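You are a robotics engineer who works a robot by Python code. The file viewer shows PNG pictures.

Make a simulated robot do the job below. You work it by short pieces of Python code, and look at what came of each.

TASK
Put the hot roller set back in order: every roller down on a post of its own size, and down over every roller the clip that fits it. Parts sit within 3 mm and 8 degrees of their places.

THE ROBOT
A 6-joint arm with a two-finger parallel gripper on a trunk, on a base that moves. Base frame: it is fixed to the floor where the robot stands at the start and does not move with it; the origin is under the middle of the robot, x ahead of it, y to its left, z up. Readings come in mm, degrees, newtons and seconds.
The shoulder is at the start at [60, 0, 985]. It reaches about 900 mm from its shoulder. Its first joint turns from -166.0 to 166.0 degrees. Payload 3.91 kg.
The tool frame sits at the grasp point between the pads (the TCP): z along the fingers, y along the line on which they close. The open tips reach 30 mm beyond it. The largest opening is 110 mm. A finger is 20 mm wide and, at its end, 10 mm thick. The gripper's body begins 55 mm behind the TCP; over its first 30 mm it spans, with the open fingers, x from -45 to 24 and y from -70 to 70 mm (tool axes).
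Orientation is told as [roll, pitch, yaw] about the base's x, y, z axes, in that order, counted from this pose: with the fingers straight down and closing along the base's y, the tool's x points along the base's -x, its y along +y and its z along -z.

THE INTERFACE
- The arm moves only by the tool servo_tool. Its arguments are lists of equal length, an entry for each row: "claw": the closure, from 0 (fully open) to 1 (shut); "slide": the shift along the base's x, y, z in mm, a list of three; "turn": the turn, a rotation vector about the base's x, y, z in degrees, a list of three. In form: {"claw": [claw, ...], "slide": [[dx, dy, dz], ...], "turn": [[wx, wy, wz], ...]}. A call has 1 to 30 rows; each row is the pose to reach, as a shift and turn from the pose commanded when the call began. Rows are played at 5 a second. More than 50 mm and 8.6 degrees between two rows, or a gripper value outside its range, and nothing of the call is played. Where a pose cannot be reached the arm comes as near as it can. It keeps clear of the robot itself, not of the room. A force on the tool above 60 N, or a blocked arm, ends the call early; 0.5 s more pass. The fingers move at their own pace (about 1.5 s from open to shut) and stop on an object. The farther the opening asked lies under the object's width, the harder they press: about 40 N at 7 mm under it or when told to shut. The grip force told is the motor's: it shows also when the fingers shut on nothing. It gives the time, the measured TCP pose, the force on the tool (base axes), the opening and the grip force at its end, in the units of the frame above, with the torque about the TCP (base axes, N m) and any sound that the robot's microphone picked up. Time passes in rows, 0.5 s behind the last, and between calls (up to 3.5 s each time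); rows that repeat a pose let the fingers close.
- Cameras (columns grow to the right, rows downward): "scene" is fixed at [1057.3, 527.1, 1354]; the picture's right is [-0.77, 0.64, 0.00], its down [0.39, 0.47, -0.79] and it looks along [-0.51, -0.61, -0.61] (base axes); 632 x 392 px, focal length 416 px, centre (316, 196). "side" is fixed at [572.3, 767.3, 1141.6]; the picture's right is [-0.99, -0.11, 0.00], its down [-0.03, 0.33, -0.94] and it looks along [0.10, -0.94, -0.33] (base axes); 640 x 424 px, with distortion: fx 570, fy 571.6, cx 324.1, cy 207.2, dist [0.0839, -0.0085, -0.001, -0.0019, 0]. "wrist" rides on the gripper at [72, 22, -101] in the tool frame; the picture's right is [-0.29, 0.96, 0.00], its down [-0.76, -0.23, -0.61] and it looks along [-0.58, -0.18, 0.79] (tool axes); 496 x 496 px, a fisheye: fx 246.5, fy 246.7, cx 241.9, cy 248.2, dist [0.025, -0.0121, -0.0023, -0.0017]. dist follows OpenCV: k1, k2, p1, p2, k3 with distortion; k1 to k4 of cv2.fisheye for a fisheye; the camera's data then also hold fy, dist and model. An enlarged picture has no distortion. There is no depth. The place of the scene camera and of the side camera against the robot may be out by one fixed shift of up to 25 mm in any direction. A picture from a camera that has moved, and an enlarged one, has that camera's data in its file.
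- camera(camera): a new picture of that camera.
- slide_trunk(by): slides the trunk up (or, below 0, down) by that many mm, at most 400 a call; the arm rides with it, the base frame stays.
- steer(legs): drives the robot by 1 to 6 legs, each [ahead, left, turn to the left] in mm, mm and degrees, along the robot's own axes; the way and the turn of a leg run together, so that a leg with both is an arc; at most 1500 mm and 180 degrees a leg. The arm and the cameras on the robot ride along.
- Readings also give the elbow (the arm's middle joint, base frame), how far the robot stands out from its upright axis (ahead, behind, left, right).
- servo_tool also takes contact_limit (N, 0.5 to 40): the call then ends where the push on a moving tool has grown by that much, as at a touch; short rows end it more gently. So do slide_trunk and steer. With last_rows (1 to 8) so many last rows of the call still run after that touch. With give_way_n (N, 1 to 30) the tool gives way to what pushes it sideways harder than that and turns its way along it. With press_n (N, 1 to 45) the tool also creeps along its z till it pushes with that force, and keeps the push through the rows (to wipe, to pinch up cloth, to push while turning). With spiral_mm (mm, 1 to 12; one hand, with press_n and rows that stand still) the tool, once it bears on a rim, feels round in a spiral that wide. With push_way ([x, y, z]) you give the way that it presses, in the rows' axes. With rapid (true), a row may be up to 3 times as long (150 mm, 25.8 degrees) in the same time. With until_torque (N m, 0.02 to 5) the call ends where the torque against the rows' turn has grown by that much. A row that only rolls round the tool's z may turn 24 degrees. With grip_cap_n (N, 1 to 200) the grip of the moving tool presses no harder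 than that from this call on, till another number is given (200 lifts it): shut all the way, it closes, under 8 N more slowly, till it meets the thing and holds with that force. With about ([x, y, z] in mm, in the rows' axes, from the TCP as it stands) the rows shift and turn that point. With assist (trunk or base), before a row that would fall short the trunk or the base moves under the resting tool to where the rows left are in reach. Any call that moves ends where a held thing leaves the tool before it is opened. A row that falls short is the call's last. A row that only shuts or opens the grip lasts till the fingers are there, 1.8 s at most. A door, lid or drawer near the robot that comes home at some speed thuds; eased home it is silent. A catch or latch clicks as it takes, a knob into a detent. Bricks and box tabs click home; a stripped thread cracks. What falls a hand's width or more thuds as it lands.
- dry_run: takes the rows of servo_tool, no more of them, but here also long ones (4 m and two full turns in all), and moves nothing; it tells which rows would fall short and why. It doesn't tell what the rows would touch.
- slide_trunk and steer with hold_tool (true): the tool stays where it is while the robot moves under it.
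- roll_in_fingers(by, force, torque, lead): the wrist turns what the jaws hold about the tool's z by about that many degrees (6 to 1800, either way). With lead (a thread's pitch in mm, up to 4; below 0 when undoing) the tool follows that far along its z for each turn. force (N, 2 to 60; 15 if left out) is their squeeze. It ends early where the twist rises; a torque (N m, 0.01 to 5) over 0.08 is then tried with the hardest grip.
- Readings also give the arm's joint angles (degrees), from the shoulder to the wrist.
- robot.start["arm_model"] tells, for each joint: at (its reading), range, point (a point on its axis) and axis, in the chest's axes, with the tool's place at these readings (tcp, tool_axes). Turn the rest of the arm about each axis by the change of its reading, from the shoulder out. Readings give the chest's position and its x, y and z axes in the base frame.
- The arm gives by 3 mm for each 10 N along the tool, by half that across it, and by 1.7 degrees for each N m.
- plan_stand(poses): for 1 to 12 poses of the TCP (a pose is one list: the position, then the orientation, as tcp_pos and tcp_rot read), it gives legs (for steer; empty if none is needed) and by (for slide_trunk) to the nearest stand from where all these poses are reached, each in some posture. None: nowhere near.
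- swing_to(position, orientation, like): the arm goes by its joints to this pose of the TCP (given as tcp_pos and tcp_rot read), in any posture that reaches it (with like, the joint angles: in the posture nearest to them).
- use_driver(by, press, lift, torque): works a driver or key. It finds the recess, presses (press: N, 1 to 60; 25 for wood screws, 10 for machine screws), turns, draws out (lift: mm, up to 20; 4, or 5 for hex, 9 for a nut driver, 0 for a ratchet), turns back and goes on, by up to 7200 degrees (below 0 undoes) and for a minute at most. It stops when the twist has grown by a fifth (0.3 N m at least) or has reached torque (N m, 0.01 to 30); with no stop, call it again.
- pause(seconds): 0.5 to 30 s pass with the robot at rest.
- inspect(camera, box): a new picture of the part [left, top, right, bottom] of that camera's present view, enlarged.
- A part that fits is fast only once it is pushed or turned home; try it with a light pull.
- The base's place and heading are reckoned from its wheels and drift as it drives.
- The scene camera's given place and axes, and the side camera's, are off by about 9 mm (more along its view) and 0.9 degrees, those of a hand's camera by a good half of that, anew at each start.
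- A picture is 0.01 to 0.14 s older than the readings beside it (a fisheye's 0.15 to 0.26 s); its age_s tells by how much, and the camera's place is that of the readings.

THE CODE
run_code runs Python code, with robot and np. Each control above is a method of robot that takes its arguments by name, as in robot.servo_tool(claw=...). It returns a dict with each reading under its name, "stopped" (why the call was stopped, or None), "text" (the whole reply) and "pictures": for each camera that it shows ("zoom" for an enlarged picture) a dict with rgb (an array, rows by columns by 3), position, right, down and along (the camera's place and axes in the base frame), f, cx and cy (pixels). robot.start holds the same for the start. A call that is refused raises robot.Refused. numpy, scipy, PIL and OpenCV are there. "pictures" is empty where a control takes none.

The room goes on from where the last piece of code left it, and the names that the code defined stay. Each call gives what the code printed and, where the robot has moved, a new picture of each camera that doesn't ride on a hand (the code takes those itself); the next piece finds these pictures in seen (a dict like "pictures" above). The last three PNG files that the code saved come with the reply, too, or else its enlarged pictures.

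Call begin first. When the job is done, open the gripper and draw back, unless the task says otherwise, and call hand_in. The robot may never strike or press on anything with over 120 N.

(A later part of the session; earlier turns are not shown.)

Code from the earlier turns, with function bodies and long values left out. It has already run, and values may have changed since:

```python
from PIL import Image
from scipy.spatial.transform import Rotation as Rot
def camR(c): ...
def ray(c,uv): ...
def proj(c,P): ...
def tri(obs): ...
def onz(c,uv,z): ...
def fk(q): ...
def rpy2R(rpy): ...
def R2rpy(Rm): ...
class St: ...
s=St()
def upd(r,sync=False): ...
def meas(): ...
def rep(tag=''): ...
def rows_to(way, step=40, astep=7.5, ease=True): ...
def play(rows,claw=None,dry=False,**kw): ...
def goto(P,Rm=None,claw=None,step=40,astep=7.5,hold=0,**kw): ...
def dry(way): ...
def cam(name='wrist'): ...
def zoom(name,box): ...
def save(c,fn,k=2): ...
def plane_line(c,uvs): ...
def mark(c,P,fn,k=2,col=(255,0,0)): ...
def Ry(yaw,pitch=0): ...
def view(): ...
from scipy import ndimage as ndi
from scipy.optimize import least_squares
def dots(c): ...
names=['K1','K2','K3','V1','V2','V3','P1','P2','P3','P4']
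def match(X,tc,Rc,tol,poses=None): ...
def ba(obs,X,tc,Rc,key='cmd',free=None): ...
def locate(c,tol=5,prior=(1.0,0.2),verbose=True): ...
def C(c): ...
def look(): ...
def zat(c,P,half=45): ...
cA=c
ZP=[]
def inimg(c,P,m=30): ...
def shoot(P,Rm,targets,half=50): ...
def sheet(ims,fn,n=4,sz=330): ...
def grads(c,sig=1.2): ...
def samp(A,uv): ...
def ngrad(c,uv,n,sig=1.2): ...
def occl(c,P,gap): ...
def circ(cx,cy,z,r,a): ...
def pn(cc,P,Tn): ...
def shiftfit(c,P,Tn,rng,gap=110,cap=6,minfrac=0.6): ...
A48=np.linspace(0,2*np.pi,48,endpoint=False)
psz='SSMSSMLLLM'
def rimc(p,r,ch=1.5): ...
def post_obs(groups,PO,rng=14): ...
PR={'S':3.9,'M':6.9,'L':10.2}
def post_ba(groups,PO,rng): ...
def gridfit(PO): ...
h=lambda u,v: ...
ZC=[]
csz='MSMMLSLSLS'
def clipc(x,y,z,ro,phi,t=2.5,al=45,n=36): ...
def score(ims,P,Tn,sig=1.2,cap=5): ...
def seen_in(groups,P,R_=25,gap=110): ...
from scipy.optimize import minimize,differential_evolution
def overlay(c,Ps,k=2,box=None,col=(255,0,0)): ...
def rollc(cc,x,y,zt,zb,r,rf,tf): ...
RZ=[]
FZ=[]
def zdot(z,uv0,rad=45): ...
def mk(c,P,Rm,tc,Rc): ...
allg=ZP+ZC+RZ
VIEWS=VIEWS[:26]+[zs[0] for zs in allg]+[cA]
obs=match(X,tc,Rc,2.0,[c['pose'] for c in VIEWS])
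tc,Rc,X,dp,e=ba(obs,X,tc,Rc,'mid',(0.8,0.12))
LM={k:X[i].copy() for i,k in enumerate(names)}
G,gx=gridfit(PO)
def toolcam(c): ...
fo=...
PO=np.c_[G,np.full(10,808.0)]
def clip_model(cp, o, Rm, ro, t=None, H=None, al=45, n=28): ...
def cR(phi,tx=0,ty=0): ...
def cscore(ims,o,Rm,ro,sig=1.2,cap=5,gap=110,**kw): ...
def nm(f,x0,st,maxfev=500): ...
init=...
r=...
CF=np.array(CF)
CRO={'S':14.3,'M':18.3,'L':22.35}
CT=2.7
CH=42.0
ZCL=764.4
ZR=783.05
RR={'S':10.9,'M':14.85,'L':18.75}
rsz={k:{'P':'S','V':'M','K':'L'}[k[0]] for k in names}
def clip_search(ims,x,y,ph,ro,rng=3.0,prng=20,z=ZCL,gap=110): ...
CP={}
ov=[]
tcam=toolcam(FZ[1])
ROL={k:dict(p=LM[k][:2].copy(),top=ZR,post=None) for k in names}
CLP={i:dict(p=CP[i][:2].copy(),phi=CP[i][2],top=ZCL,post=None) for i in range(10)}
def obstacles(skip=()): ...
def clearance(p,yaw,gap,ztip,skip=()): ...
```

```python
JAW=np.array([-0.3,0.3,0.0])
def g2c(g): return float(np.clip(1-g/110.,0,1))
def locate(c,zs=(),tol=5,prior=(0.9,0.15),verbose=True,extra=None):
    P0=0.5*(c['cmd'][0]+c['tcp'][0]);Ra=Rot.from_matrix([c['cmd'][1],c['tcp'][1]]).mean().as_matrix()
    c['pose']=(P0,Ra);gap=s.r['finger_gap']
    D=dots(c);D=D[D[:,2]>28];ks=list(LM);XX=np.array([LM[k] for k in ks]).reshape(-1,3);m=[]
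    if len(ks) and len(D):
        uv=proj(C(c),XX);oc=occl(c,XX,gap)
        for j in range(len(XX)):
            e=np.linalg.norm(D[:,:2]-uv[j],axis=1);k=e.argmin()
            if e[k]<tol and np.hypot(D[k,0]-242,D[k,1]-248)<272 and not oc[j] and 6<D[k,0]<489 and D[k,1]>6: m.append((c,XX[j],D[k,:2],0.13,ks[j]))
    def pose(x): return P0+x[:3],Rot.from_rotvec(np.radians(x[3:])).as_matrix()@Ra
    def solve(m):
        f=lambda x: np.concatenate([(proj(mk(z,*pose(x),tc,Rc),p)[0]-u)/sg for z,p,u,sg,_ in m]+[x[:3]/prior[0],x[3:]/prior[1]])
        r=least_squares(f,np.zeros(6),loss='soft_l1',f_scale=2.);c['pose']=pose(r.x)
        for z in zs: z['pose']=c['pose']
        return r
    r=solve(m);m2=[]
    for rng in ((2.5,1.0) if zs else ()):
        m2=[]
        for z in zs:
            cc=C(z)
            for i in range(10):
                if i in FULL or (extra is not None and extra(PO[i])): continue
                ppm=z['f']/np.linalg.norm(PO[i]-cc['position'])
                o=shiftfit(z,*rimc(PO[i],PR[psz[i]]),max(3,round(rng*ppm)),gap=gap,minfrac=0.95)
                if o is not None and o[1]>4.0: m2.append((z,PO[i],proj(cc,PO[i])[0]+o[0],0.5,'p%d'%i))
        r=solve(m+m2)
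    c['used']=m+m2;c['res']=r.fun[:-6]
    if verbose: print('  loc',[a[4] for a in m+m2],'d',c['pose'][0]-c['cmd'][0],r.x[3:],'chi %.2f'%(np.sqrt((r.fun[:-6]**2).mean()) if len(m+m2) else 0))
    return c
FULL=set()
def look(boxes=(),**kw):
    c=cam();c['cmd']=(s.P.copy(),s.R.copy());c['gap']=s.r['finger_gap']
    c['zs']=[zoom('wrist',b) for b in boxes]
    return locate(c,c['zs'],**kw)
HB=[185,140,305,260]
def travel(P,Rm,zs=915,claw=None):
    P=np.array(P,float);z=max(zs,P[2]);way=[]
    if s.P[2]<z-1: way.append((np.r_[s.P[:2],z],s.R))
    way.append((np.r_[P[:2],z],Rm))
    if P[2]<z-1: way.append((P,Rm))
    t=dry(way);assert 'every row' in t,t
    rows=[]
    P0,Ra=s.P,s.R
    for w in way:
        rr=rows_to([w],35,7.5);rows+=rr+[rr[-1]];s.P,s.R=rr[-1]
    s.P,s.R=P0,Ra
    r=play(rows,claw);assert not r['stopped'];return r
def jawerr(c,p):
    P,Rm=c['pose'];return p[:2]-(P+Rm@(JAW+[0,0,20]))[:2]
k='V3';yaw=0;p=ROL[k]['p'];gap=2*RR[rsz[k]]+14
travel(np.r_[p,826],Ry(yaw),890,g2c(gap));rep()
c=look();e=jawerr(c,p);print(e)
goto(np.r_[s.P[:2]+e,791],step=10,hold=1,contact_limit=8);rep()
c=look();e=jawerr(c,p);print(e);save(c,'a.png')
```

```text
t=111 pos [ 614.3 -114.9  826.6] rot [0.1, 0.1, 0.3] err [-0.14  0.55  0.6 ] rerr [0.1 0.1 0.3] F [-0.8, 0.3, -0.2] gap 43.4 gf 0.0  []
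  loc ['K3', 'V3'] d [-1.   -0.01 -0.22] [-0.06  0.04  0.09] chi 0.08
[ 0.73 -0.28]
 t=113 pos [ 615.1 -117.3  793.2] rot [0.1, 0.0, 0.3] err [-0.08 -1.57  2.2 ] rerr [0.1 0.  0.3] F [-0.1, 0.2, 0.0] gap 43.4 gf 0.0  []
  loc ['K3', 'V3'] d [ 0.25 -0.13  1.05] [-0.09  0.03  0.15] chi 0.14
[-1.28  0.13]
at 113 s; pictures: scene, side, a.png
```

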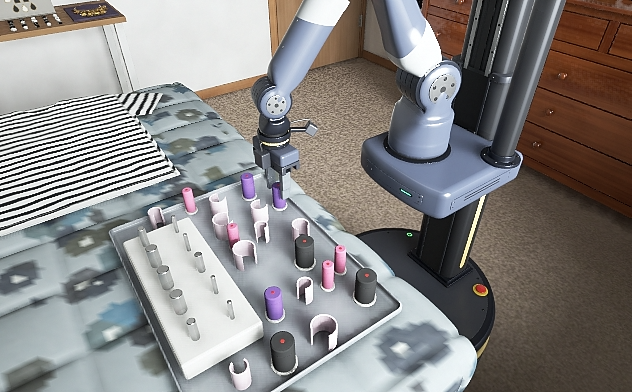

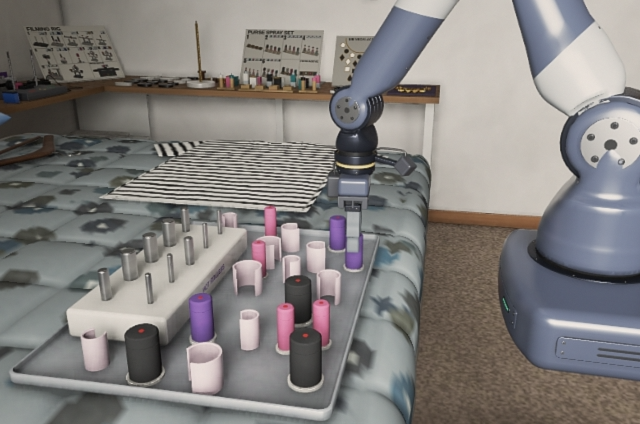

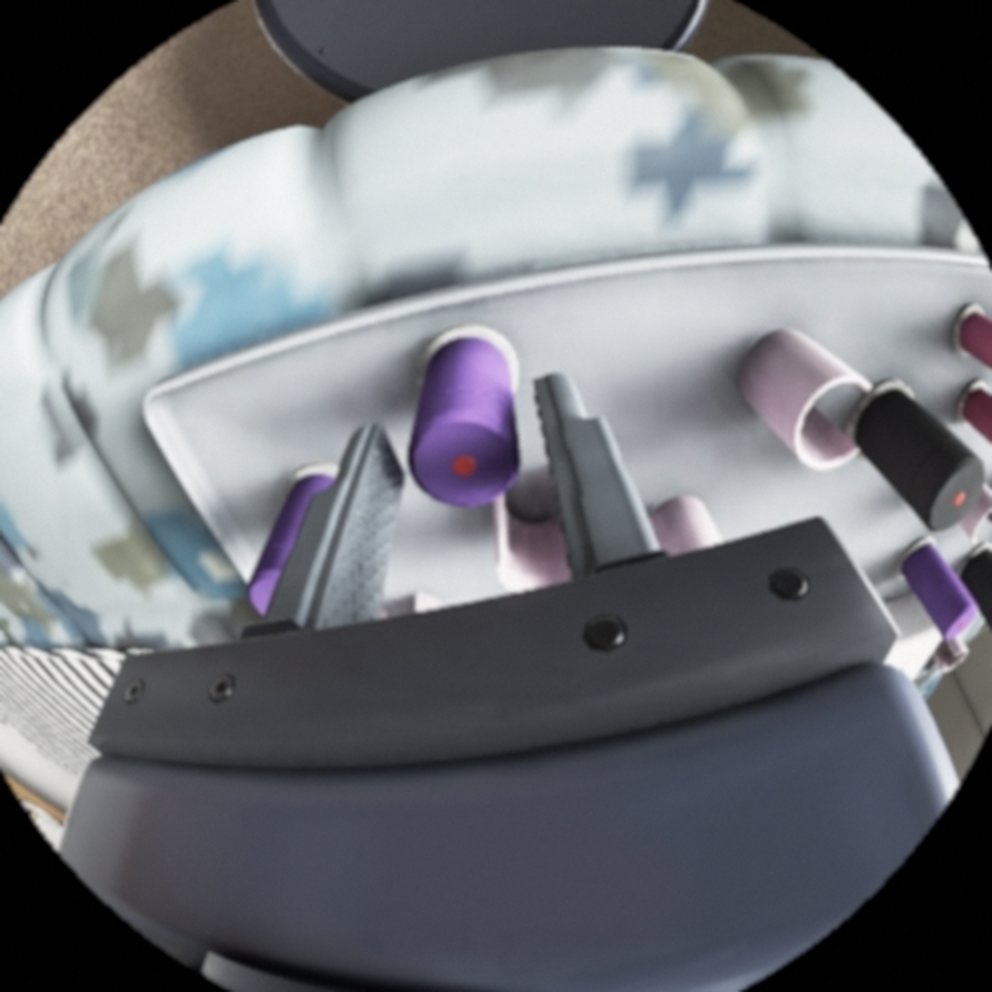

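```python
def roller_in_hand(z,sz,ztop,x0=(0,0.3)):
    # tool-frame centre of top (dot) and of the foot, from one enlarged picture
    cc=toolcam(z);r=RR[sz]
    d=zdot(z,proj(cc,[x0[0],x0[1],ztop])[0],40);top=onz(cc,d[:2],ztop)
    zf=ztop+58.0;az=np.arctan2(tc[1]-top[1],tc[0]-top[0]);aa=az+np.linspace(-1.25,1.25,30)
    P,T=circ(top[0],top[1],zf,r,aa);P2,T2=circ(top[0],top[1],zf,r+3.45,aa)
    zz=dict(z);zz['pose']=(np.zeros(3),np.eye(3))
    o=shiftfit(zz,P,T,14,gap=2*r,cap=14,minfrac=0.3)
    foot=onz(cc,proj(cc,[top[0],top[1],zf])[0]+o[0],zf)
    P,T=circ(foot[0],foot[1],zf,r,aa);P2,T2=circ(foot[0],foot[1],zf,r+3.45,aa)
    im=overlay(zz,np.r_[P,P2,[top],circ(top[0],top[1],ztop+2.2,r,A48)[0]])
    return top,foot,o[1],im
z0=zoom('wrist',HB);zt=((LM[k]-c['pose'][0])@c['pose'][1])[2];print('before',zt,roller_in_hand(z0,'M',zt)[:3])
r=play([(s.P,s.R)]*3,claw=1.0,grip_cap_n=15);rep()
r=robot.pause(seconds=0.5);upd(r);rep()
z1=zoom('wrist',HB);o=roller_in_hand(z1,'M',zt);print('closed',o[:3]);Image.fromarray(o[3]).save('a.png')
del LM[k]
goto(s.P+[0,0,25],step=10,hold=1);rep()
z2=zoom('wrist',HB);o=roller_in_hand(z2,'M',zt);print('lifted',o[:3]);Image.fromarray(o[3]).save('b.png')
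```

```text
before 9.06545382542662 (array([1.17, 0.72, 9.07]), array([ 0.64,  0.47, 67.07]), np.float64(11.83808154298179))
 t=115 pos [ 615.1 -116.8  793.6] rot [-0.1, 0.2, 0.2] err [-0.08 -1.07  2.6 ] rerr [-0.1  0.2  0.2] F [0.9, -0.3, 1.7] gap 29.6 gf 12.5  []
 t=116 pos [ 615.2 -117.4  793.6] rot [0.0, 0.2, 0.2] err [ 0.02 -1.67  2.6 ] rerr [-0.   0.2  0.2] F [-1.2, -0.8, 1.6] gap 29.6 gf 11.8  []
closed (array([1.94, 0.03, 9.07]), array([ 0.59,  0.35, 67.07]), np.float64(12.030924522683184))
 t=117 pos [ 614.8 -115.2  817.8] rot [-0.1, 0.3, 0.2] err [-0.38  0.53  1.8 ] rerr [-0.1  0.3  0.2] F [0.3, 0.7, 0.2] gap 29.6 gf 12.6  []
lifted (array([2.01, 0.03, 9.07]), array([ 0.62,  0.38, 67.07]), np.float64(9.808462897163038))
at 117 s; pictures: scene, side, a.png, b.png
```

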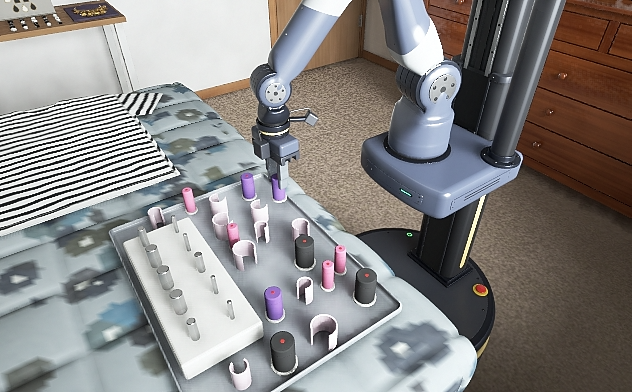

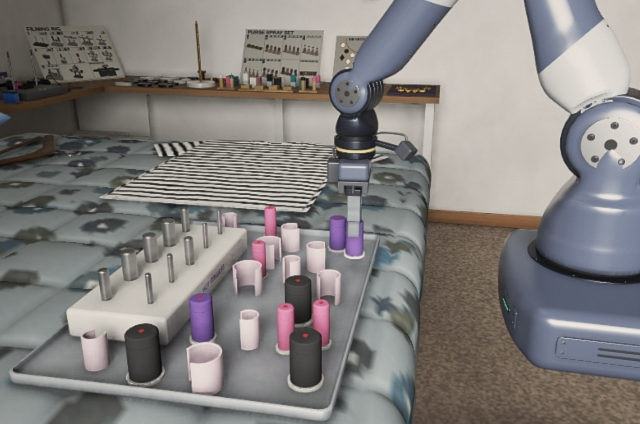

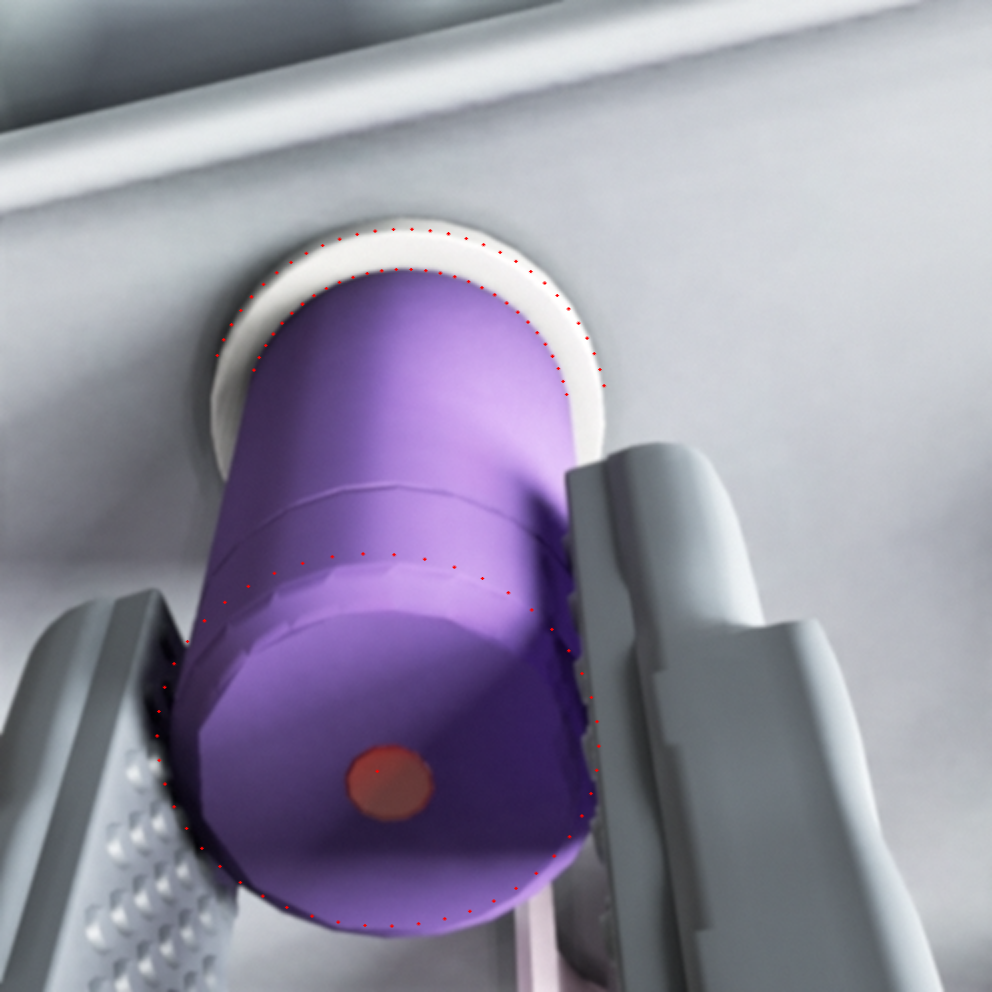

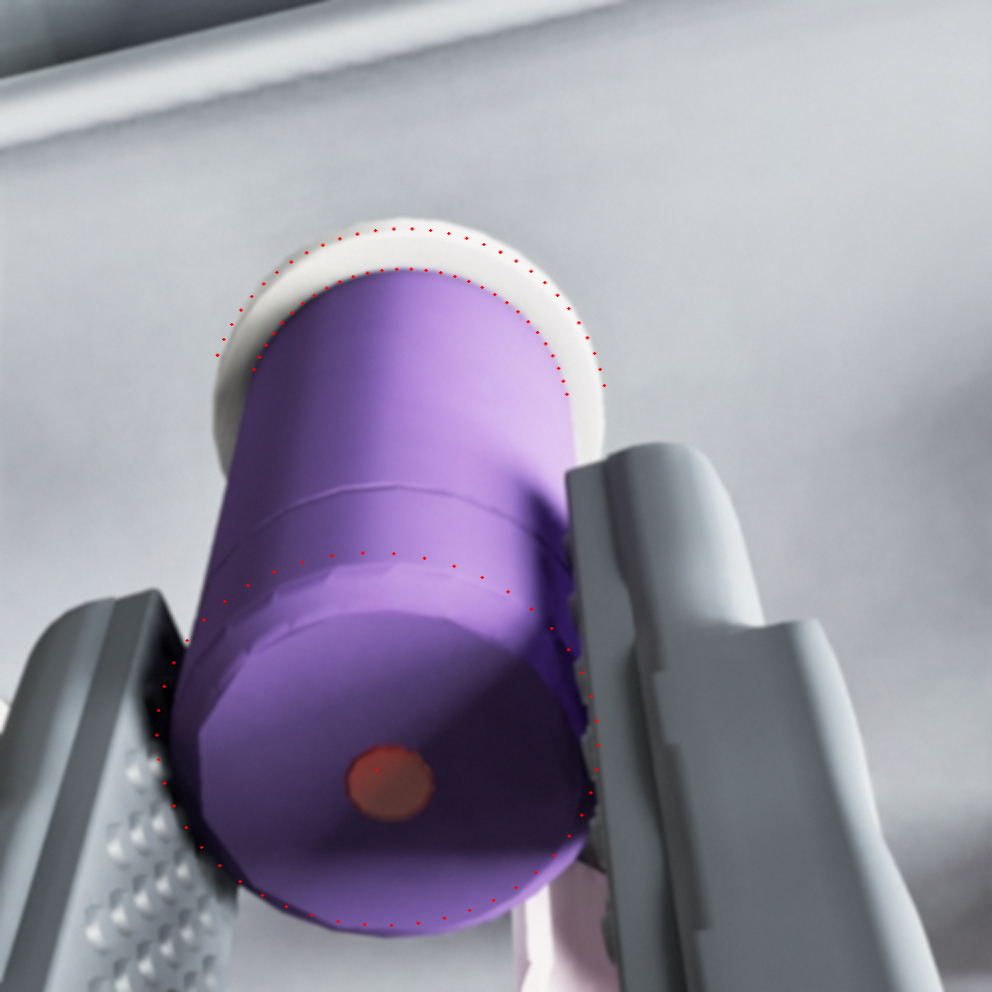

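```python
def dotfit(z,cc,p,rng=14,rd=2.95):
    # edge fit of the red dot (radius rd) near 3D point p; returns pixel
    if 'chroma' not in z:
        im=z['rgb'].astype(np.float32);f=(np.log(im[...,0]+12)-np.log(im[...,2]+12))*100
        z['chroma']=np.stack([ndi.gaussian_filter(f,1.3,order=(0,1)),ndi.gaussian_filter(f,1.3,order=(1,0))],-1)
    P,T=circ(*p,rd,A48);uv,n=pn(cc,P,T);u0=proj(cc,p)[0];n*=-np.sign(((uv-u0)*n).sum(1))[:,None];d0=np.zeros(2)
    for rg,stp in((rng,1.),(1.,.15)):
        g=np.arange(-rg,rg+1e-6,stp);GG=np.stack(np.meshgrid(g,g),-1).reshape(-1,2)+d0
        v=(samp(z['chroma'],uv[None]+GG[:,None])*n[None]).sum(-1);sc=(20*np.tanh(v/20)).mean(1);d0=GG[sc.argmax()]
    return u0+d0,sc.max()
print([(rd,np.round(dotfit(z2,toolcam(z2),[.6,.4,zt],20,rd)[1],1)) for rd in(2.6,2.8,2.9,3,3.1,3.2)])
def roller_in_hand(z,sz,ztop,x0=(0,0.3)):
    cc=toolcam(z);r=RR[sz]
    u,sc=dotfit(z,cc,[x0[0],x0[1],ztop],30);top=onz(cc,u,ztop)
    zf=ztop+58.0;az=np.arctan2(tc[1]-top[1],tc[0]-top[0]);aa=az+np.linspace(-1.25,1.25,30)
    P,T=circ(top[0],top[1],zf,r,aa)
    zz=dict(z);zz['pose']=(np.zeros(3),np.eye(3))
    o=shiftfit(zz,P,T,12,gap=2*r,cap=14,minfrac=0.3)
    foot=onz(cc,proj(cc,[top[0],top[1],zf])[0]+o[0],zf)
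    P,T=circ(foot[0],foot[1],zf,r,aa);P2,T2=circ(foot[0],foot[1],zf,r+3.45,aa)
    im=overlay(zz,np.r_[P,P2,circ(*top,3,A48[::4])[0],circ(top[0],top[1],ztop+2.2,r,A48)[0]])
    return top,foot,(round(sc,1),round(o[1],1)),im
for z in(z0,z1,z2): print(roller_in_hand(z,'M',zt)[:3])
top,foot=roller_in_hand(z2,'M',zt)[:2]
bot=foot+[0,0,2.6];j=5;Rp=Ry(-4.5)
tgt=np.r_[PO[j,:2],815]-Rp@bot
travel(tgt,Rp,920);rep()
WB=[120,70,380,290]
c=look([WB,HB],extra=lambda p:np.linalg.norm(p[:2]-PO[j,:2])<5)
print(roller_in_hand(c['zs'][1],'M',zt)[:3])
P,Rm=c['pose'];print('bottom',P+Rm@bot,'post',PO[j])
Image.fromarray(overlay(c['zs'][0],np.vstack([rimc(PO[i],PR[psz[i]])[0][::2] for i in range(10)]))).save('a.png')
sd=robot.start['pictures']['side'];u=proj(sd,PO[j]+[8,-18,0])[0];z=zoom('side',[u[0]-60,u[1]-50,u[0]+60,u[1]+30]);save(z,'b.png',1.5)
```

```text
[(2.6, np.float64(7.9)), (2.8, np.float64(12.1)), (2.9, np.float64(14.0)), (3, np.float64(14.6)), (3.1, np.float64(14.0)), (3.2, np.float64(12.3))]
(array([0.64, 0.78, 9.07]), array([ 0.69,  0.49, 67.07]), (np.float64(15.8), np.float64(11.8)))
(array([0.73, 0.49, 9.07]), array([ 0.71,  0.41, 67.07]), (np.float64(15.2), np.float64(12.0)))
(array([0.74, 0.51, 9.07]), array([ 0.74,  0.4 , 67.07]), (np.float64(14.4), np.float64(9.8)))
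 t=121 pos [ 919.2 -142.7  885.1] rot [0.3, -0.1, -4.4] err [0.5  0.27 0.43] rerr [ 0.29 -0.12  0.1 ] F [-0.4, -0.1, 0.1] gap 29.6 gf 12.0  []
  loc ['P1', 'p0', 'p1', 'p6'] d [ 0.46 -0.79  0.44] [ 0.02 -0.05  0.02] chi 0.52
(array([0.74, 0.51, 9.07]), array([ 0.77,  0.44, 67.07]), (np.float64(15.3), np.float64(9.9)))
bottom [ 918.6  -143.1   815.44] post [ 917.99 -142.52  808.  ]
at 121 s; pictures: scene, side, a.png, b.png
```

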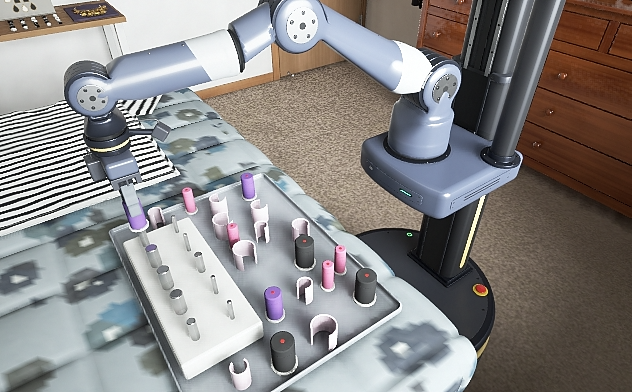

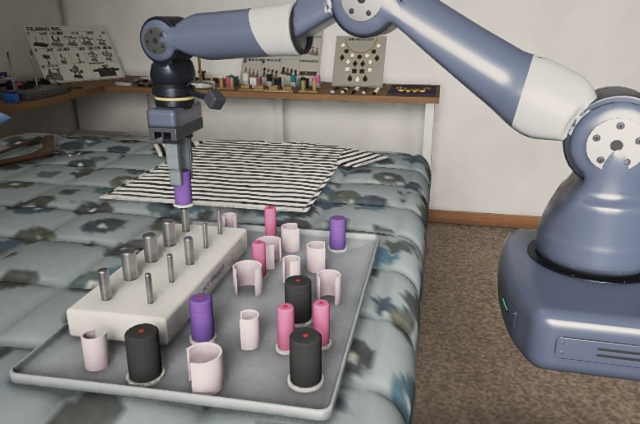

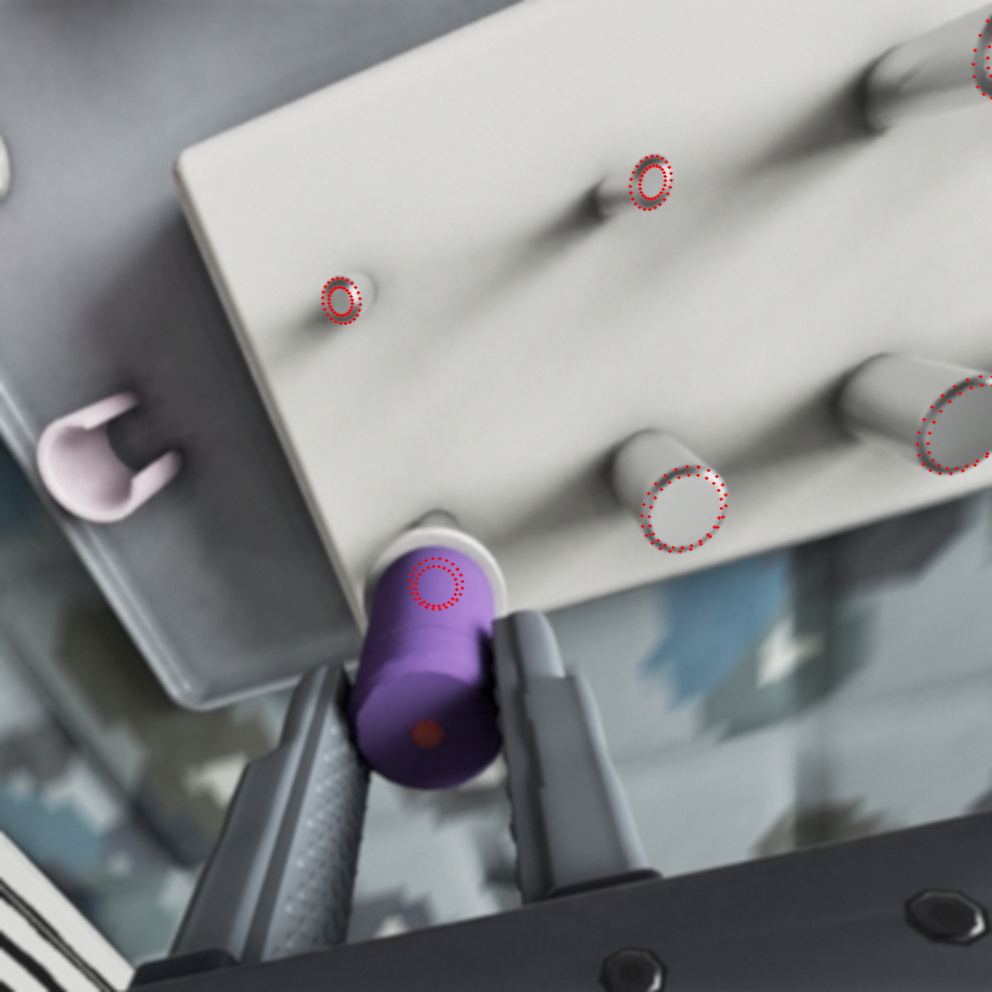

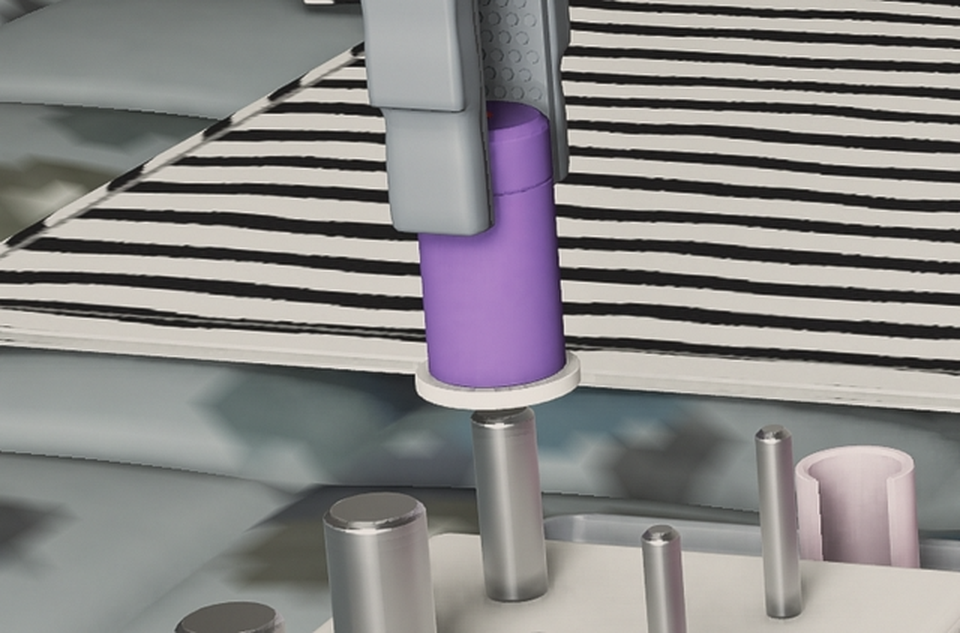

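```python
def hand_err(c,bot,target):
    P,Rm=c['pose'];b=P+Rm@bot;return np.r_[target[:2]-b[:2],b[2]]
ex=lambda p:np.linalg.norm(p[:2]-PO[j,:2])<5
e=hand_err(c,bot,PO[j]);goto(s.P+[e[0],e[1],811-e[2]],hold=1);rep()
c=look([WB],extra=ex);e=hand_err(c,bot,PO[j]);print(e)
if np.hypot(*e[:2])<0.8:
    goto(s.P+[e[0],e[1],798-e[2]],step=3,hold=2,contact_limit=4);rep()
    c=look([WB,HB],extra=ex);e=hand_err(c,bot,PO[j]);print(e,roller_in_hand(c['zs'][1],'M',zt)[:3])
    z=zoom('side',[u[0]-60,u[1]-50,u[0]+60,u[1]+30]);save(z,'b.png',1.5)
```

```text
t=122 pos [ 917.7 -143.3  881.6] rot [0.3, -0.1, -4.4] err [-0.4  -0.92  1.37] rerr [ 0.29 -0.12  0.1 ] F [-0.2, 0.2, -0.5] gap 29.6 gf 12.3  []
  loc ['P1', 'p0', 'p1', 'p6'] d [ 0.42 -0.76  0.64] [ 0.06 -0.08  0.01] chi 0.32
[  0.01  -0.08 811.2 ]
 t=123 pos [ 918.1 -142.5  867. ] rot [-0.1, -0.1, -4.4] err [-0.01 -0.04 -0.03] rerr [-0.11 -0.09  0.1 ] F [2.3, 0.9, -0.2] gap 29.6 gf 11.6  []
  loc ['P1', 'p0', 'p1', 'p6'] d [-0.03 -0.52  0.27] [-0.03  0.04  0.04] chi 0.71
[  0.62   0.12 797.63] (array([0.74, 0.51, 9.07]), array([ 0.73,  0.43, 67.07]), (np.float64(15.3), np.float64(10.3)))
at 123 s; pictures: scene, side, b.png
```

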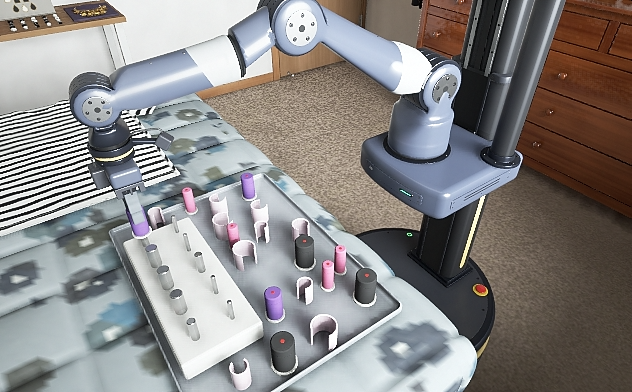

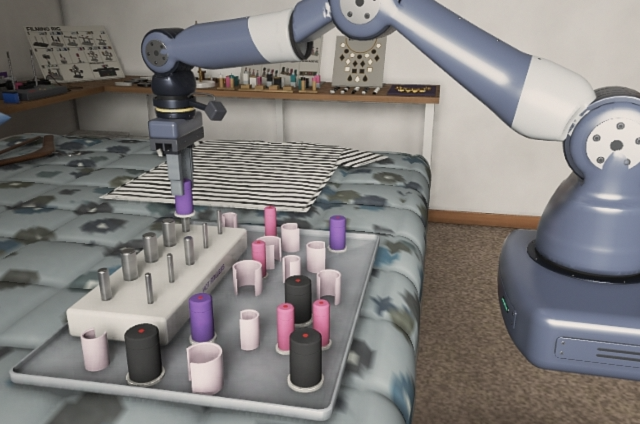

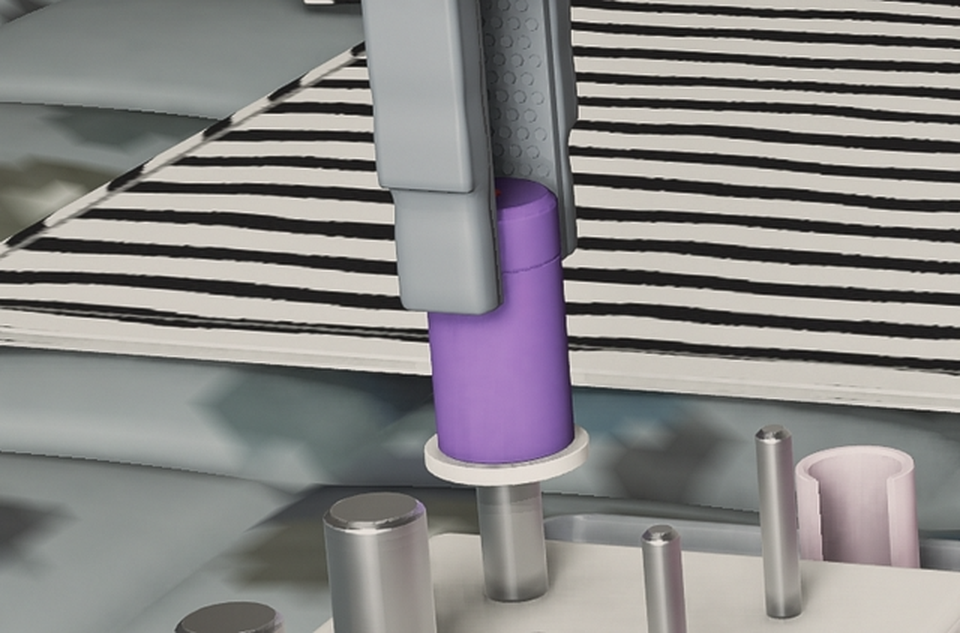

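```python
goto(s.P+[0.7,0.15,783-e[2]],step=4,hold=2,contact_limit=4);rep()
c=look([WB],extra=ex);e=hand_err(c,bot,PO[j]);print(e)
goto(s.P+[e[0],e[1],770-e[2]],step=4,hold=2,contact_limit=4);rep()
c=look([WB],extra=ex);e=hand_err(c,bot,PO[j]);print(e)
goto(s.P+[e[0],e[1],761-e[2]],step=1.2,hold=2,contact_limit=3);rep();print(s.r['text'])
c=look([WB,HB],extra=ex);e=hand_err(c,bot,PO[j]);print(e,roller_in_hand(c['zs'][1],'M',zt)[:3])
z=zoom('side',[u[0]-60,u[1]-40,u[0]+60,u[1]+40]);save(z,'b.png',1.5)
```

```text
t=124 pos [ 918.1 -142.4  854.9] rot [-0.2, 0.2, -4.4] err [-0.71 -0.09  2.5 ] rerr [-0.18  0.21  0.1 ] F [0.7, 0.1, -0.3] gap 29.6 gf 12.0  []
  loc ['P1', 'p0', 'p1', 'p6'] d [ 0.21 -0.51  1.58] [-0.03  0.04  0.05] chi 0.95
[ -0.14  -0.   784.32]
 t=126 pos [ 919.2 -142.6  839.7] rot [-0.1, 0.1, -4.5] err [ 0.53 -0.28  1.62] rerr [-0.09  0.11  0.  ] F [0.2, 2.0, -0.3] gap 29.6 gf 11.8  []
  loc ['P1', 'p0', 'p1', 'p6'] d [ 0.01 -1.03  0.42] [ 0.03 -0.01  0.09] chi 0.54
[  0.07   0.4  768.83]
STOPPED stopped in row 6: the force on the tool changed by as much as was asked; the commanded pose now lies on the row's line, as far along as the tool got
 t=128 pos [ 919.2 -142.6  835.9] rot [-0.2, 0.0, -4.5] err [0. 0. 0.] rerr [0. 0. 0.] F [1.4, 0.1, -0.2] gap 29.6 gf 12.4 STOP:stopped in row 6: the force on the tool changed by as much as was asked; the commanded pose now lies on the row's line, as far along as the tool got []
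time_s: 127.6
tcp_pos: [919.2, -142.6, 835.9]
tcp_rot: [-0.2, 0.0, -4.5]
force: [1.4, 0.1, -0.2]
torque: [0.06, -0.04, 0.0]
finger_gap: 29.6
finger_force: 12.4
joint angles: [8.5, 70.2, 0.0, 31.0, -0.1, 78.7, -8.5]
elbow: [602.2, -70.2, 1138.3]
joints allow a turn about the tool's z of: [180.0, -160.0]
trunk travel left (down, up): [-425.0, 165.0]
robot x, y, heading: [212.0, 7.8, -4.2]
stands out: [755.0, 296.0, 296.0, 296.0]
chest position: [218.8, 9.0, 983.2]
chest axes: [[0.997, -0.0778, -0.0014], [0.0778, 0.997, -0.0002], [0.0014, 0.0001, 1.0]]
stopped in row 6: the force on the tool changed by as much as was asked; the commanded pose now lies on the row's line, as far along as the tool got
  loc ['P1', 'p0', 'p1', 'p6'] d [-0.73 -0.42 -0.41] [0.05 0.01 0.09] chi 0.59
[  0.26   0.24 765.83] (array([0.77, 0.52, 9.07]), array([ 0.72,  0.43, 67.07]), (np.float64(15.4), np.float64(11.6)))
at 128 s; pictures: scene, side, b.png
```

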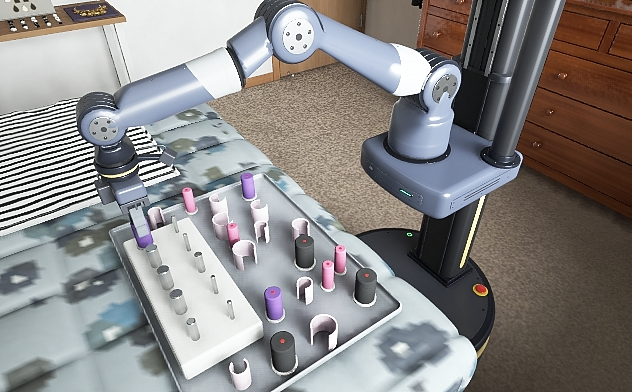

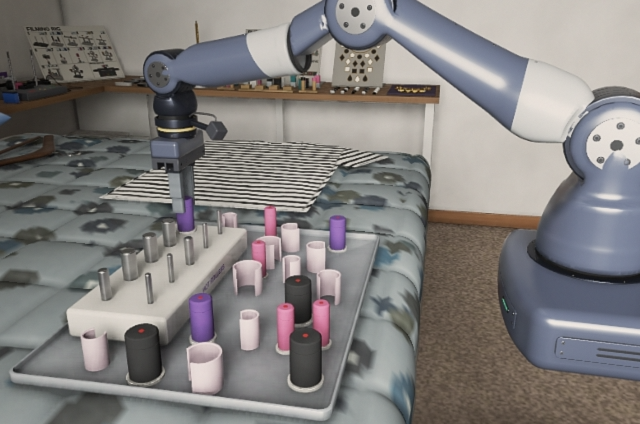

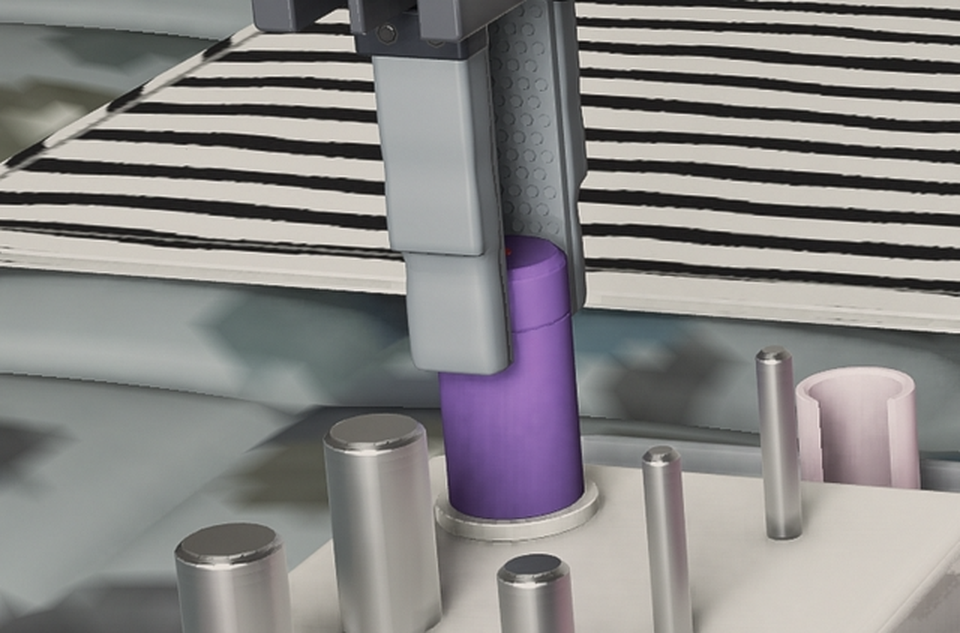

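```python
s.R=Rp.copy()
def play(rows,claw=None,**kw):
    if claw is not None: s.claw=float(claw)
    while rows:
        ch,rows=rows[:30],rows[30:]
        a=dict(claw=[s.claw]*len(ch),slide=[(p-s.P).tolist() for p,_ in ch],turn=[np.degrees(Rot.from_matrix(r@s.R.T).as_rotvec()).tolist() for _,r in ch])
        r=robot.servo_tool(**a,**kw);s.r=r
        if r['stopped']:
            Pm=np.array(r['tcp_pos'],float);pl=[(s.P,s.R)]+ch;best=None
            for (a0,r0),(a1,r1) in zip(pl[:-1],pl[1:]):
                d=a1-a0;t=np.clip((Pm-a0)@d/max(d@d,1e-9),0,1);q=a0+t*d
                if best is None or np.linalg.norm(q-Pm)<best[0]: best=(np.linalg.norm(q-Pm),q,r1 if t>.5 else r0)
            s.P,s.R=best[1].copy(),best[2].copy()
            if 'as much as was asked' not in r['stopped']: print('STOPPED',r['stopped'])
            break
        s.P,s.R=ch[-1][0].copy(),ch[-1][1].copy()
    return s.r
def rep(tag=''):
    r=s.r;P,Rm=meas()
    ex_=[l for l in r['text'].split('\n') if any(w in l.lower() for w in('sound','heard','thud','click','left the','slip'))]
    print(' ',tag,'t=%.0f'%r['time_s'],'pos',P,'err',P-s.P,'rot',r['tcp_rot'],'F',r['force'],'gap',r['finger_gap'],'gf',r['finger_force'],'STOP' if r.get('stopped') else '',*ex_)
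play([(s.P,s.R)]*2,claw=g2c(2*RR['M']+9));rep()
goto(s.P+[0,0,45],step=8,hold=1,contact_limit=5);rep()
FULL.add(j)
ca=look([WB,HB]);ua=dotfit(ca['zs'][1],C(ca['zs'][1]),np.r_[PO[j,:2],826.4]);print(ua,onz(C(ca['zs'][1]),ua[0],826.4)-PO[j])
goto([900,-110,890],Ry(-70),hold=2)
cb=look([[100,60,380,300]]);zb=zat(cb,np.r_[PO[j,:2],826.4],50);ub=dotfit(zb,C(zb),np.r_[PO[j,:2],826.4]);print(ub,onz(C(zb),ub[0],826.4)-PO[j])
print(tri([(C(zb),ub[0]),(C(ca['zs'][1]),ua[0])]));save(cb,'a.png')
```

```text
t=128 pos [ 919.6 -143.1  836.4] err [ 0.4 -0.5  0.5] rot [-0.2, 0.1, -4.5] F [0.3, 0.1, -0.1] gap 38.3 gf 0.1 
   t=130 pos [ 920.3 -143.5  880.1] err [ 1.1 -0.9 -0.8] rot [-0.2, 0.0, -4.5] F [0.1, 0.1, 0.4] gap 38.3 gf 0.1 
  loc ['P1', 'p0', 'p1', 'p6'] d [-0.13 -0.66 -2.06] [ 0.   -0.    0.05] chi 0.40
(array([202.18, 249.44]), np.float64(16.111675983852912)) [ 0.41 -0.26 18.4 ]
  loc ['V2', 'P1', 'P2', 'p1', 'p2', 'p6', 'p7'] d [-0.48  0.62 -1.63] [ 0.06  0.06 -0.18] chi 1.33
(array([249.22, 254.74]), np.float64(16.5893551824246)) [ 0.48  0.1  18.4 ]
(array([ 918.59, -142.86,  825.81]), [0.06912142000102993, 0.0691214200012558])
at 133 s; pictures: scene, side, a.png
```

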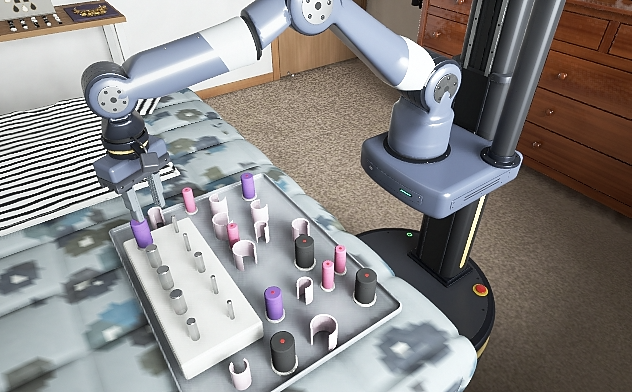

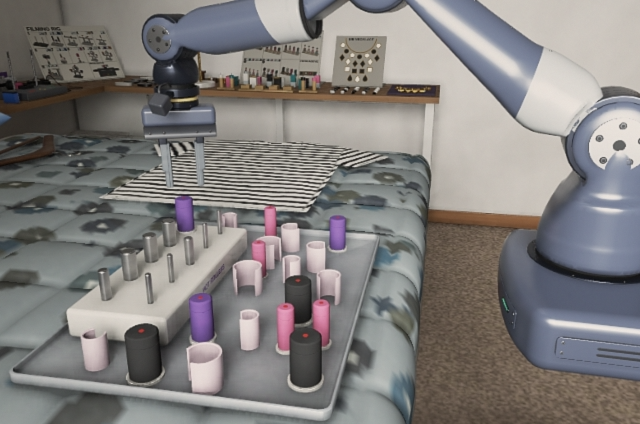

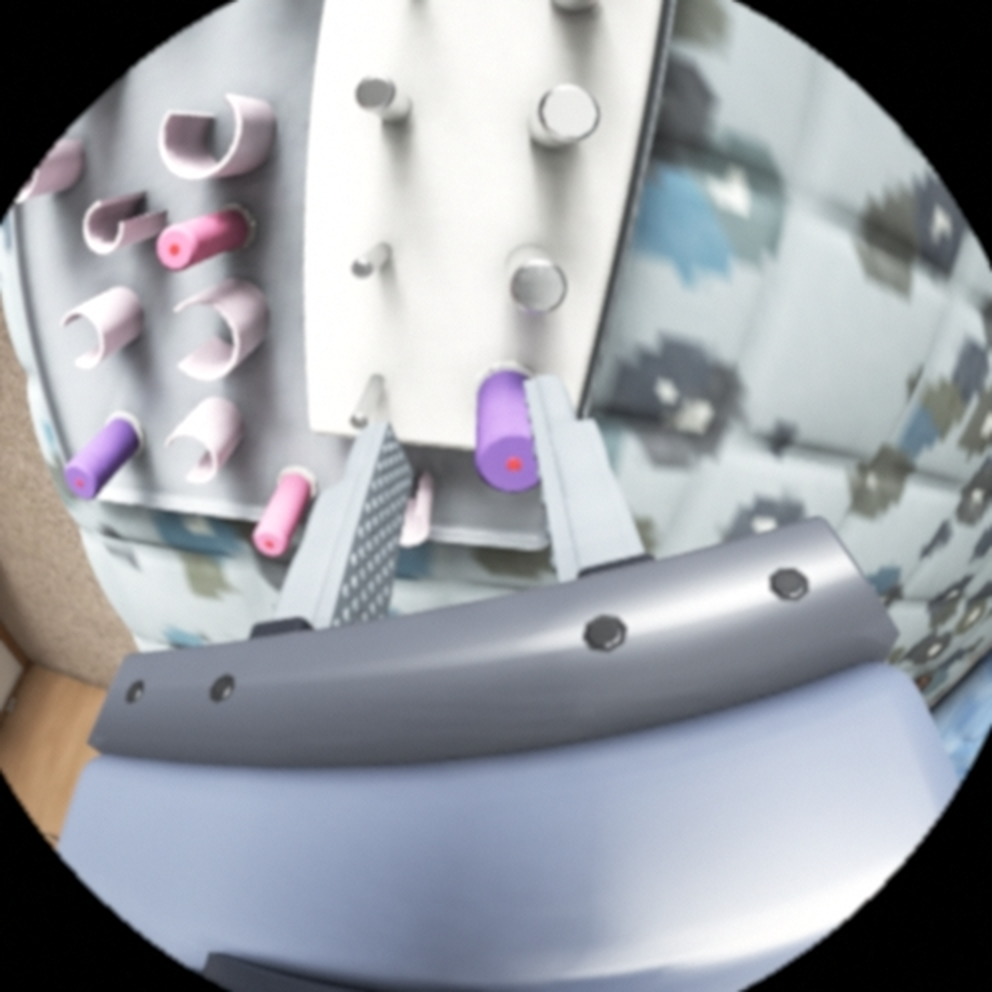

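```python
ZD=826.0;ZB=765.5
LM[k]=np.r_[onz(C(ca['zs'][1]),ua[0],ZD)];ROL[k].update(p=LM[k][:2].copy(),top=ZD,post=j)
HELD=None # (tool-frame centre xy, radius, ztop, zbottom)
def cyl_hit(cp,P,ctr,r,z0,z1):
    t=np.linspace(0.02,1,60)[:,None];Q=P+(cp-P)*t
    return ((np.hypot(Q[:,0]-ctr[0],Q[:,1]-ctr[1])<r)&(Q[:,2]>min(z0,z1))&(Q[:,2]<max(z0,z1))).any()
def hidden_fn(Pn,Rn):
    cp=Pn+Rn@tc
    def f(p,m=None):
        m=10 if m is None else m
        if HELD is not None and cyl_hit(tc,(p-Pn)@Rn,HELD[0],HELD[1]+m,HELD[2],HELD[3]): return True
        return any(cyl_hit(cp,p,v['p'],RR[rsz[k]]+m,ZB,ZD) for k,v in ROL.items() if v['post'] is not None)
    return f
def lookp(boxes=(WB,),**kw): return look(boxes,extra=hidden_fn(s.P,s.R),**kw)
def pick_roller(k,yaw):
    global HELD
    sz=rsz[k];p=ROL[k]['p'];gap=2*RR[sz]+14;cl=clearance(p,yaw,gap,760,[k]);print('pick',k,'clearance',cl);assert cl[0]>4
    travel(np.r_[p,826],Ry(yaw),890,g2c(gap))
    c=look();assert k in [a[4] for a in c['used']],'dot not seen';e=jawerr(c,p);assert np.linalg.norm(e)<4
    goto(np.r_[s.P[:2]+e,s.P[2]+791.5-c['pose'][0][2]],step=10,hold=1,contact_limit=8);assert not s.r['stopped']
    c=look();e=jawerr(c,p);print('  jaw err',e)
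    if np.linalg.norm(e)>0.7:
        goto(s.P+np.r_[e,0],hold=1);c=look();print('  jaw err',jawerr(c,p))
    zt=((LM[k]-c['pose'][0])@c['pose'][1])[2]
    play([(s.P,s.R)]*4,claw=1.0,grip_cap_n=15);rep('closed');assert abs(s.r['finger_gap']-2*RR[sz])<2.5
    del LM[k]
    goto(s.P+[0,0,25],step=8,hold=1);rep('lifted');assert not s.r['stopped']
    o=roller_in_hand(zoom('wrist',HB),sz,zt);print('  in hand',o[:3]);Image.fromarray(o[3]).resize((496,496)).save('hand.png')
    assert np.linalg.norm((o[0]-o[1])[:2])<1.5
    HELD=(o[1][:2],RR[sz]+3.5,zt,zt+60.6)
    return zt
def descend(bot,target,zs,zlast,tol=0.45,lk=lookp):
    # bot: tool-frame point that has to run down the target's axis
    for it in range(4):
        c=lk();e=hand_err(c,bot,target);print('  err',e);assert len(c['used'])>=2 and np.hypot(*e[:2])<4
        if np.hypot(*e[:2])<tol and abs(e[2]-zs[0])<1.8: break
        goto(s.P+[e[0],e[1],zs[0]-e[2]],step=4,hold=1,contact_limit=4);assert not s.r['stopped']
    for z in zs[1:]:
        for it in range(4):
            goto(s.P+[e[0],e[1],z-e[2]],step=3.5,hold=2,contact_limit=4);rep();st=s.r['stopped']
            c=lk();e=hand_err(c,bot,target);print('  err',e)
            if not st: break
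            assert e[2]<zs[0]-6,'stopped at the mouth'
        assert abs(e[2]-z)<3.5
    goto(s.P+[e[0],e[1],zlast-e[2]],step=1.2,hold=2,contact_limit=3);rep('seat')
    c=lk();e=hand_err(c,bot,target);print('  err',e);return e
def place_roller(k,j,zt,yaw=-4.5):
    global HELD
    sz=rsz[k];assert sz==psz[j] and j not in FULL;Rp=Ry(yaw)
    cl=clearance(PO[j,:2],yaw,2*RR[sz]+9,803,[k,'post%d'%j]);print('place',k,j,'clearance',cl);assert cl[0]>3
    bot=np.r_[HELD[0],HELD[3]]
    travel(np.r_[PO[j,:2],815]-Rp@bot,Rp,925)
    o=roller_in_hand(zoom('wrist',HB),sz,zt);print('  in hand',o[:3]);assert np.linalg.norm((o[1]-bot)[:2])<0.6
    bot=o[1]+[0,0,2.6]
    e=descend(bot,PO[j],[811,799,784,769.5],761)
    o2=roller_in_hand(zoom('wrist',HB),sz,zt);print('  in hand',o2[:3]);assert abs(e[2]-ZB)<1.8 and np.linalg.norm(o2[0]-o[0])<1.2
    release_roller(k,j)
def release_roller(k,j):
    global HELD
    play([(s.P,s.R)]*2,claw=g2c(2*RR[rsz[k]]+9));HELD=None;FULL.add(j)
    goto(s.P+[0,0,45],step=8,hold=1,contact_limit=5);rep('clear');assert not s.r['stopped']
    c=lookp([WB,HB]);z=c['zs'][1];u,sc=dotfit(z,C(z),np.r_[PO[j,:2],ZD]);q=onz(C(z),u,ZD);print('  dot off the post by',q[:2]-PO[j,:2],round(sc,1))
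    LM[k]=q;ROL[k].update(p=q[:2].copy(),top=ZD,post=j);save(c,'after.png',1.5);assert np.linalg.norm(q[:2]-PO[j,:2])<1.6
zt=pick_roller('K3',0);place_roller('K3',6,zt)
```

```text
pick K3 clearance (16.9, 'c2')
  loc ['K2', 'K3', 'P3', 'P4'] d [ 0.42 -1.07 -0.99] [-0.11  0.07 -0.03] chi 0.65
  loc ['K2', 'K3', 'P3', 'P4'] d [-0.47 -0.06  2.26] [ 0.04 -0.06  0.08] chi 3.53
  jaw err [ 0.85 -1.06]
  loc ['K2', 'K3', 'P3', 'P4'] d [-0.12  0.64 -1.37] [0.09 0.31 0.26] chi 1.58
  jaw err [-0.22 -0.72]
  closed t=141 pos [679.9  66.  792.4] err [-1.7  -0.16 -0.09] rot [0.0, 0.0, 0.3] F [0.0, 0.8, 0.6] gap 37.6 gf 12.3 
  lifted t=142 pos [679.9  66.2 818.9] err [-1.7   0.04  1.41] rot [0.2, 0.0, 0.4] F [-0.3, 0.1, -0.8] gap 37.6 gf 12.1 
  in hand (array([-0.26,  0.48,  8.11]), array([-0.15,  0.52, 66.11]), (np.float64(11.4), np.float64(13.7)))
place K3 6 clearance (7.7, 'V3')
  in hand (array([-0.22,  0.53,  8.11]), array([-0.18,  0.51, 66.11]), (np.float64(12.4), np.float64(13.5)))
  loc ['P1', 'V3', 'p0', 'p1', 'p2', 'p7'] d [-1.18  3.09 -0.77] [-0.03  0.1   0.09] chi 0.58
  err [  1.28  -2.99 814.23]
  loc ['P1', 'V3', 'p0', 'p1', 'p2', 'p7'] d [-0.43  2.36  0.25] [-0.    0.08  0.13] chi 0.84
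  err [ -0.71   0.69 812.02]
  loc ['P1', 'V3', 'p0', 'p1', 'p2', 'p7'] d [-0.09  0.94 -0.43] [-0.04  0.06  0.13] chi 1.18
  err [ -0.37   1.46 810.32]
  loc ['P1', 'V3', 'p0', 'p1', 'p2', 'p7'] d [ 0.12  0.04 -0.87] [-0.09  0.03  0.1 ] chi 1.22
  err [ -0.3    0.97 810.57]
   t=150 pos [922.5 -78.6 868.1] err [ 0.02 -0.54 -0.91] rot [-0.2, -0.1, -4.3] F [1.3, -0.4, -0.9] gap 37.6 gf 12.3 
  loc ['P1', 'V3', 'p0', 'p1', 'p2', 'p7'] d [ 0.16 -0.25 -0.44] [-0.11  0.07  0.14] chi 1.00
  err [  0.25  -0.6  799.86]
   t=151 pos [923.  -78.3 853.5] err [0.28 0.37 0.35] rot [-0.2, -0.1, -4.3] F [1.5, -0.8, 0.1] gap 37.6 gf 11.8 
  loc ['P1', 'V3', 'p1', 'p2', 'p7'] d [-0.44  0.2  -0.3 ] [-0.03  0.01  0.15] chi 0.56
  err [  0.54  -0.54 784.14]
   t=153 pos [923.3 -79.2 838.1] err [ 0.04  0.01 -0.41] rot [0.0, -0.2, -4.2] F [-0.3, 0.4, -0.2] gap 37.6 gf 11.7 
  loc ['V3', 'p1', 'p2', 'p7'] d [-0.37  0.02 -0.46] [-0.05  0.08  0.23] chi 0.70
  err [ -0.06   0.09 769.34]
  seat t=155 pos [921.2 -79.5 833.5] err [-2.02 -0.34  0.01] rot [0.2, 0.1, -4.2] F [-0.4, 0.1, -0.2] gap 37.6 gf 11.6 STOP
  loc ['V3', 'p1', 'p2', 'p7'] d [-0.68 -0.13  1.24] [0.11 0.   0.08] chi 1.10
  err [  0.37  -0.13 766.01]
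  in hand (array([-0.2 ,  0.54,  8.11]), array([-0.18,  0.47, 66.11]), (np.float64(12.4), np.float64(13.6)))
  clear t=158 pos [922.1 -80.2 879.7] err [-1.12 -1.04  1.21] rot [0.1, 0.1, -4.2] F [-0.4, 0.1, 0.3] gap 46.4 gf 0.0 
  loc ['P1', 'V3', 'p0', 'p1', 'p2', 'p7'] d [-0.14  0.69 -1.18] [ 0.08 -0.04  0.06] chi 1.08
  dot off the post by [-0.1 -0. ] 12.9
at 158 s; pictures: scene, side, hand.png, after.png
```

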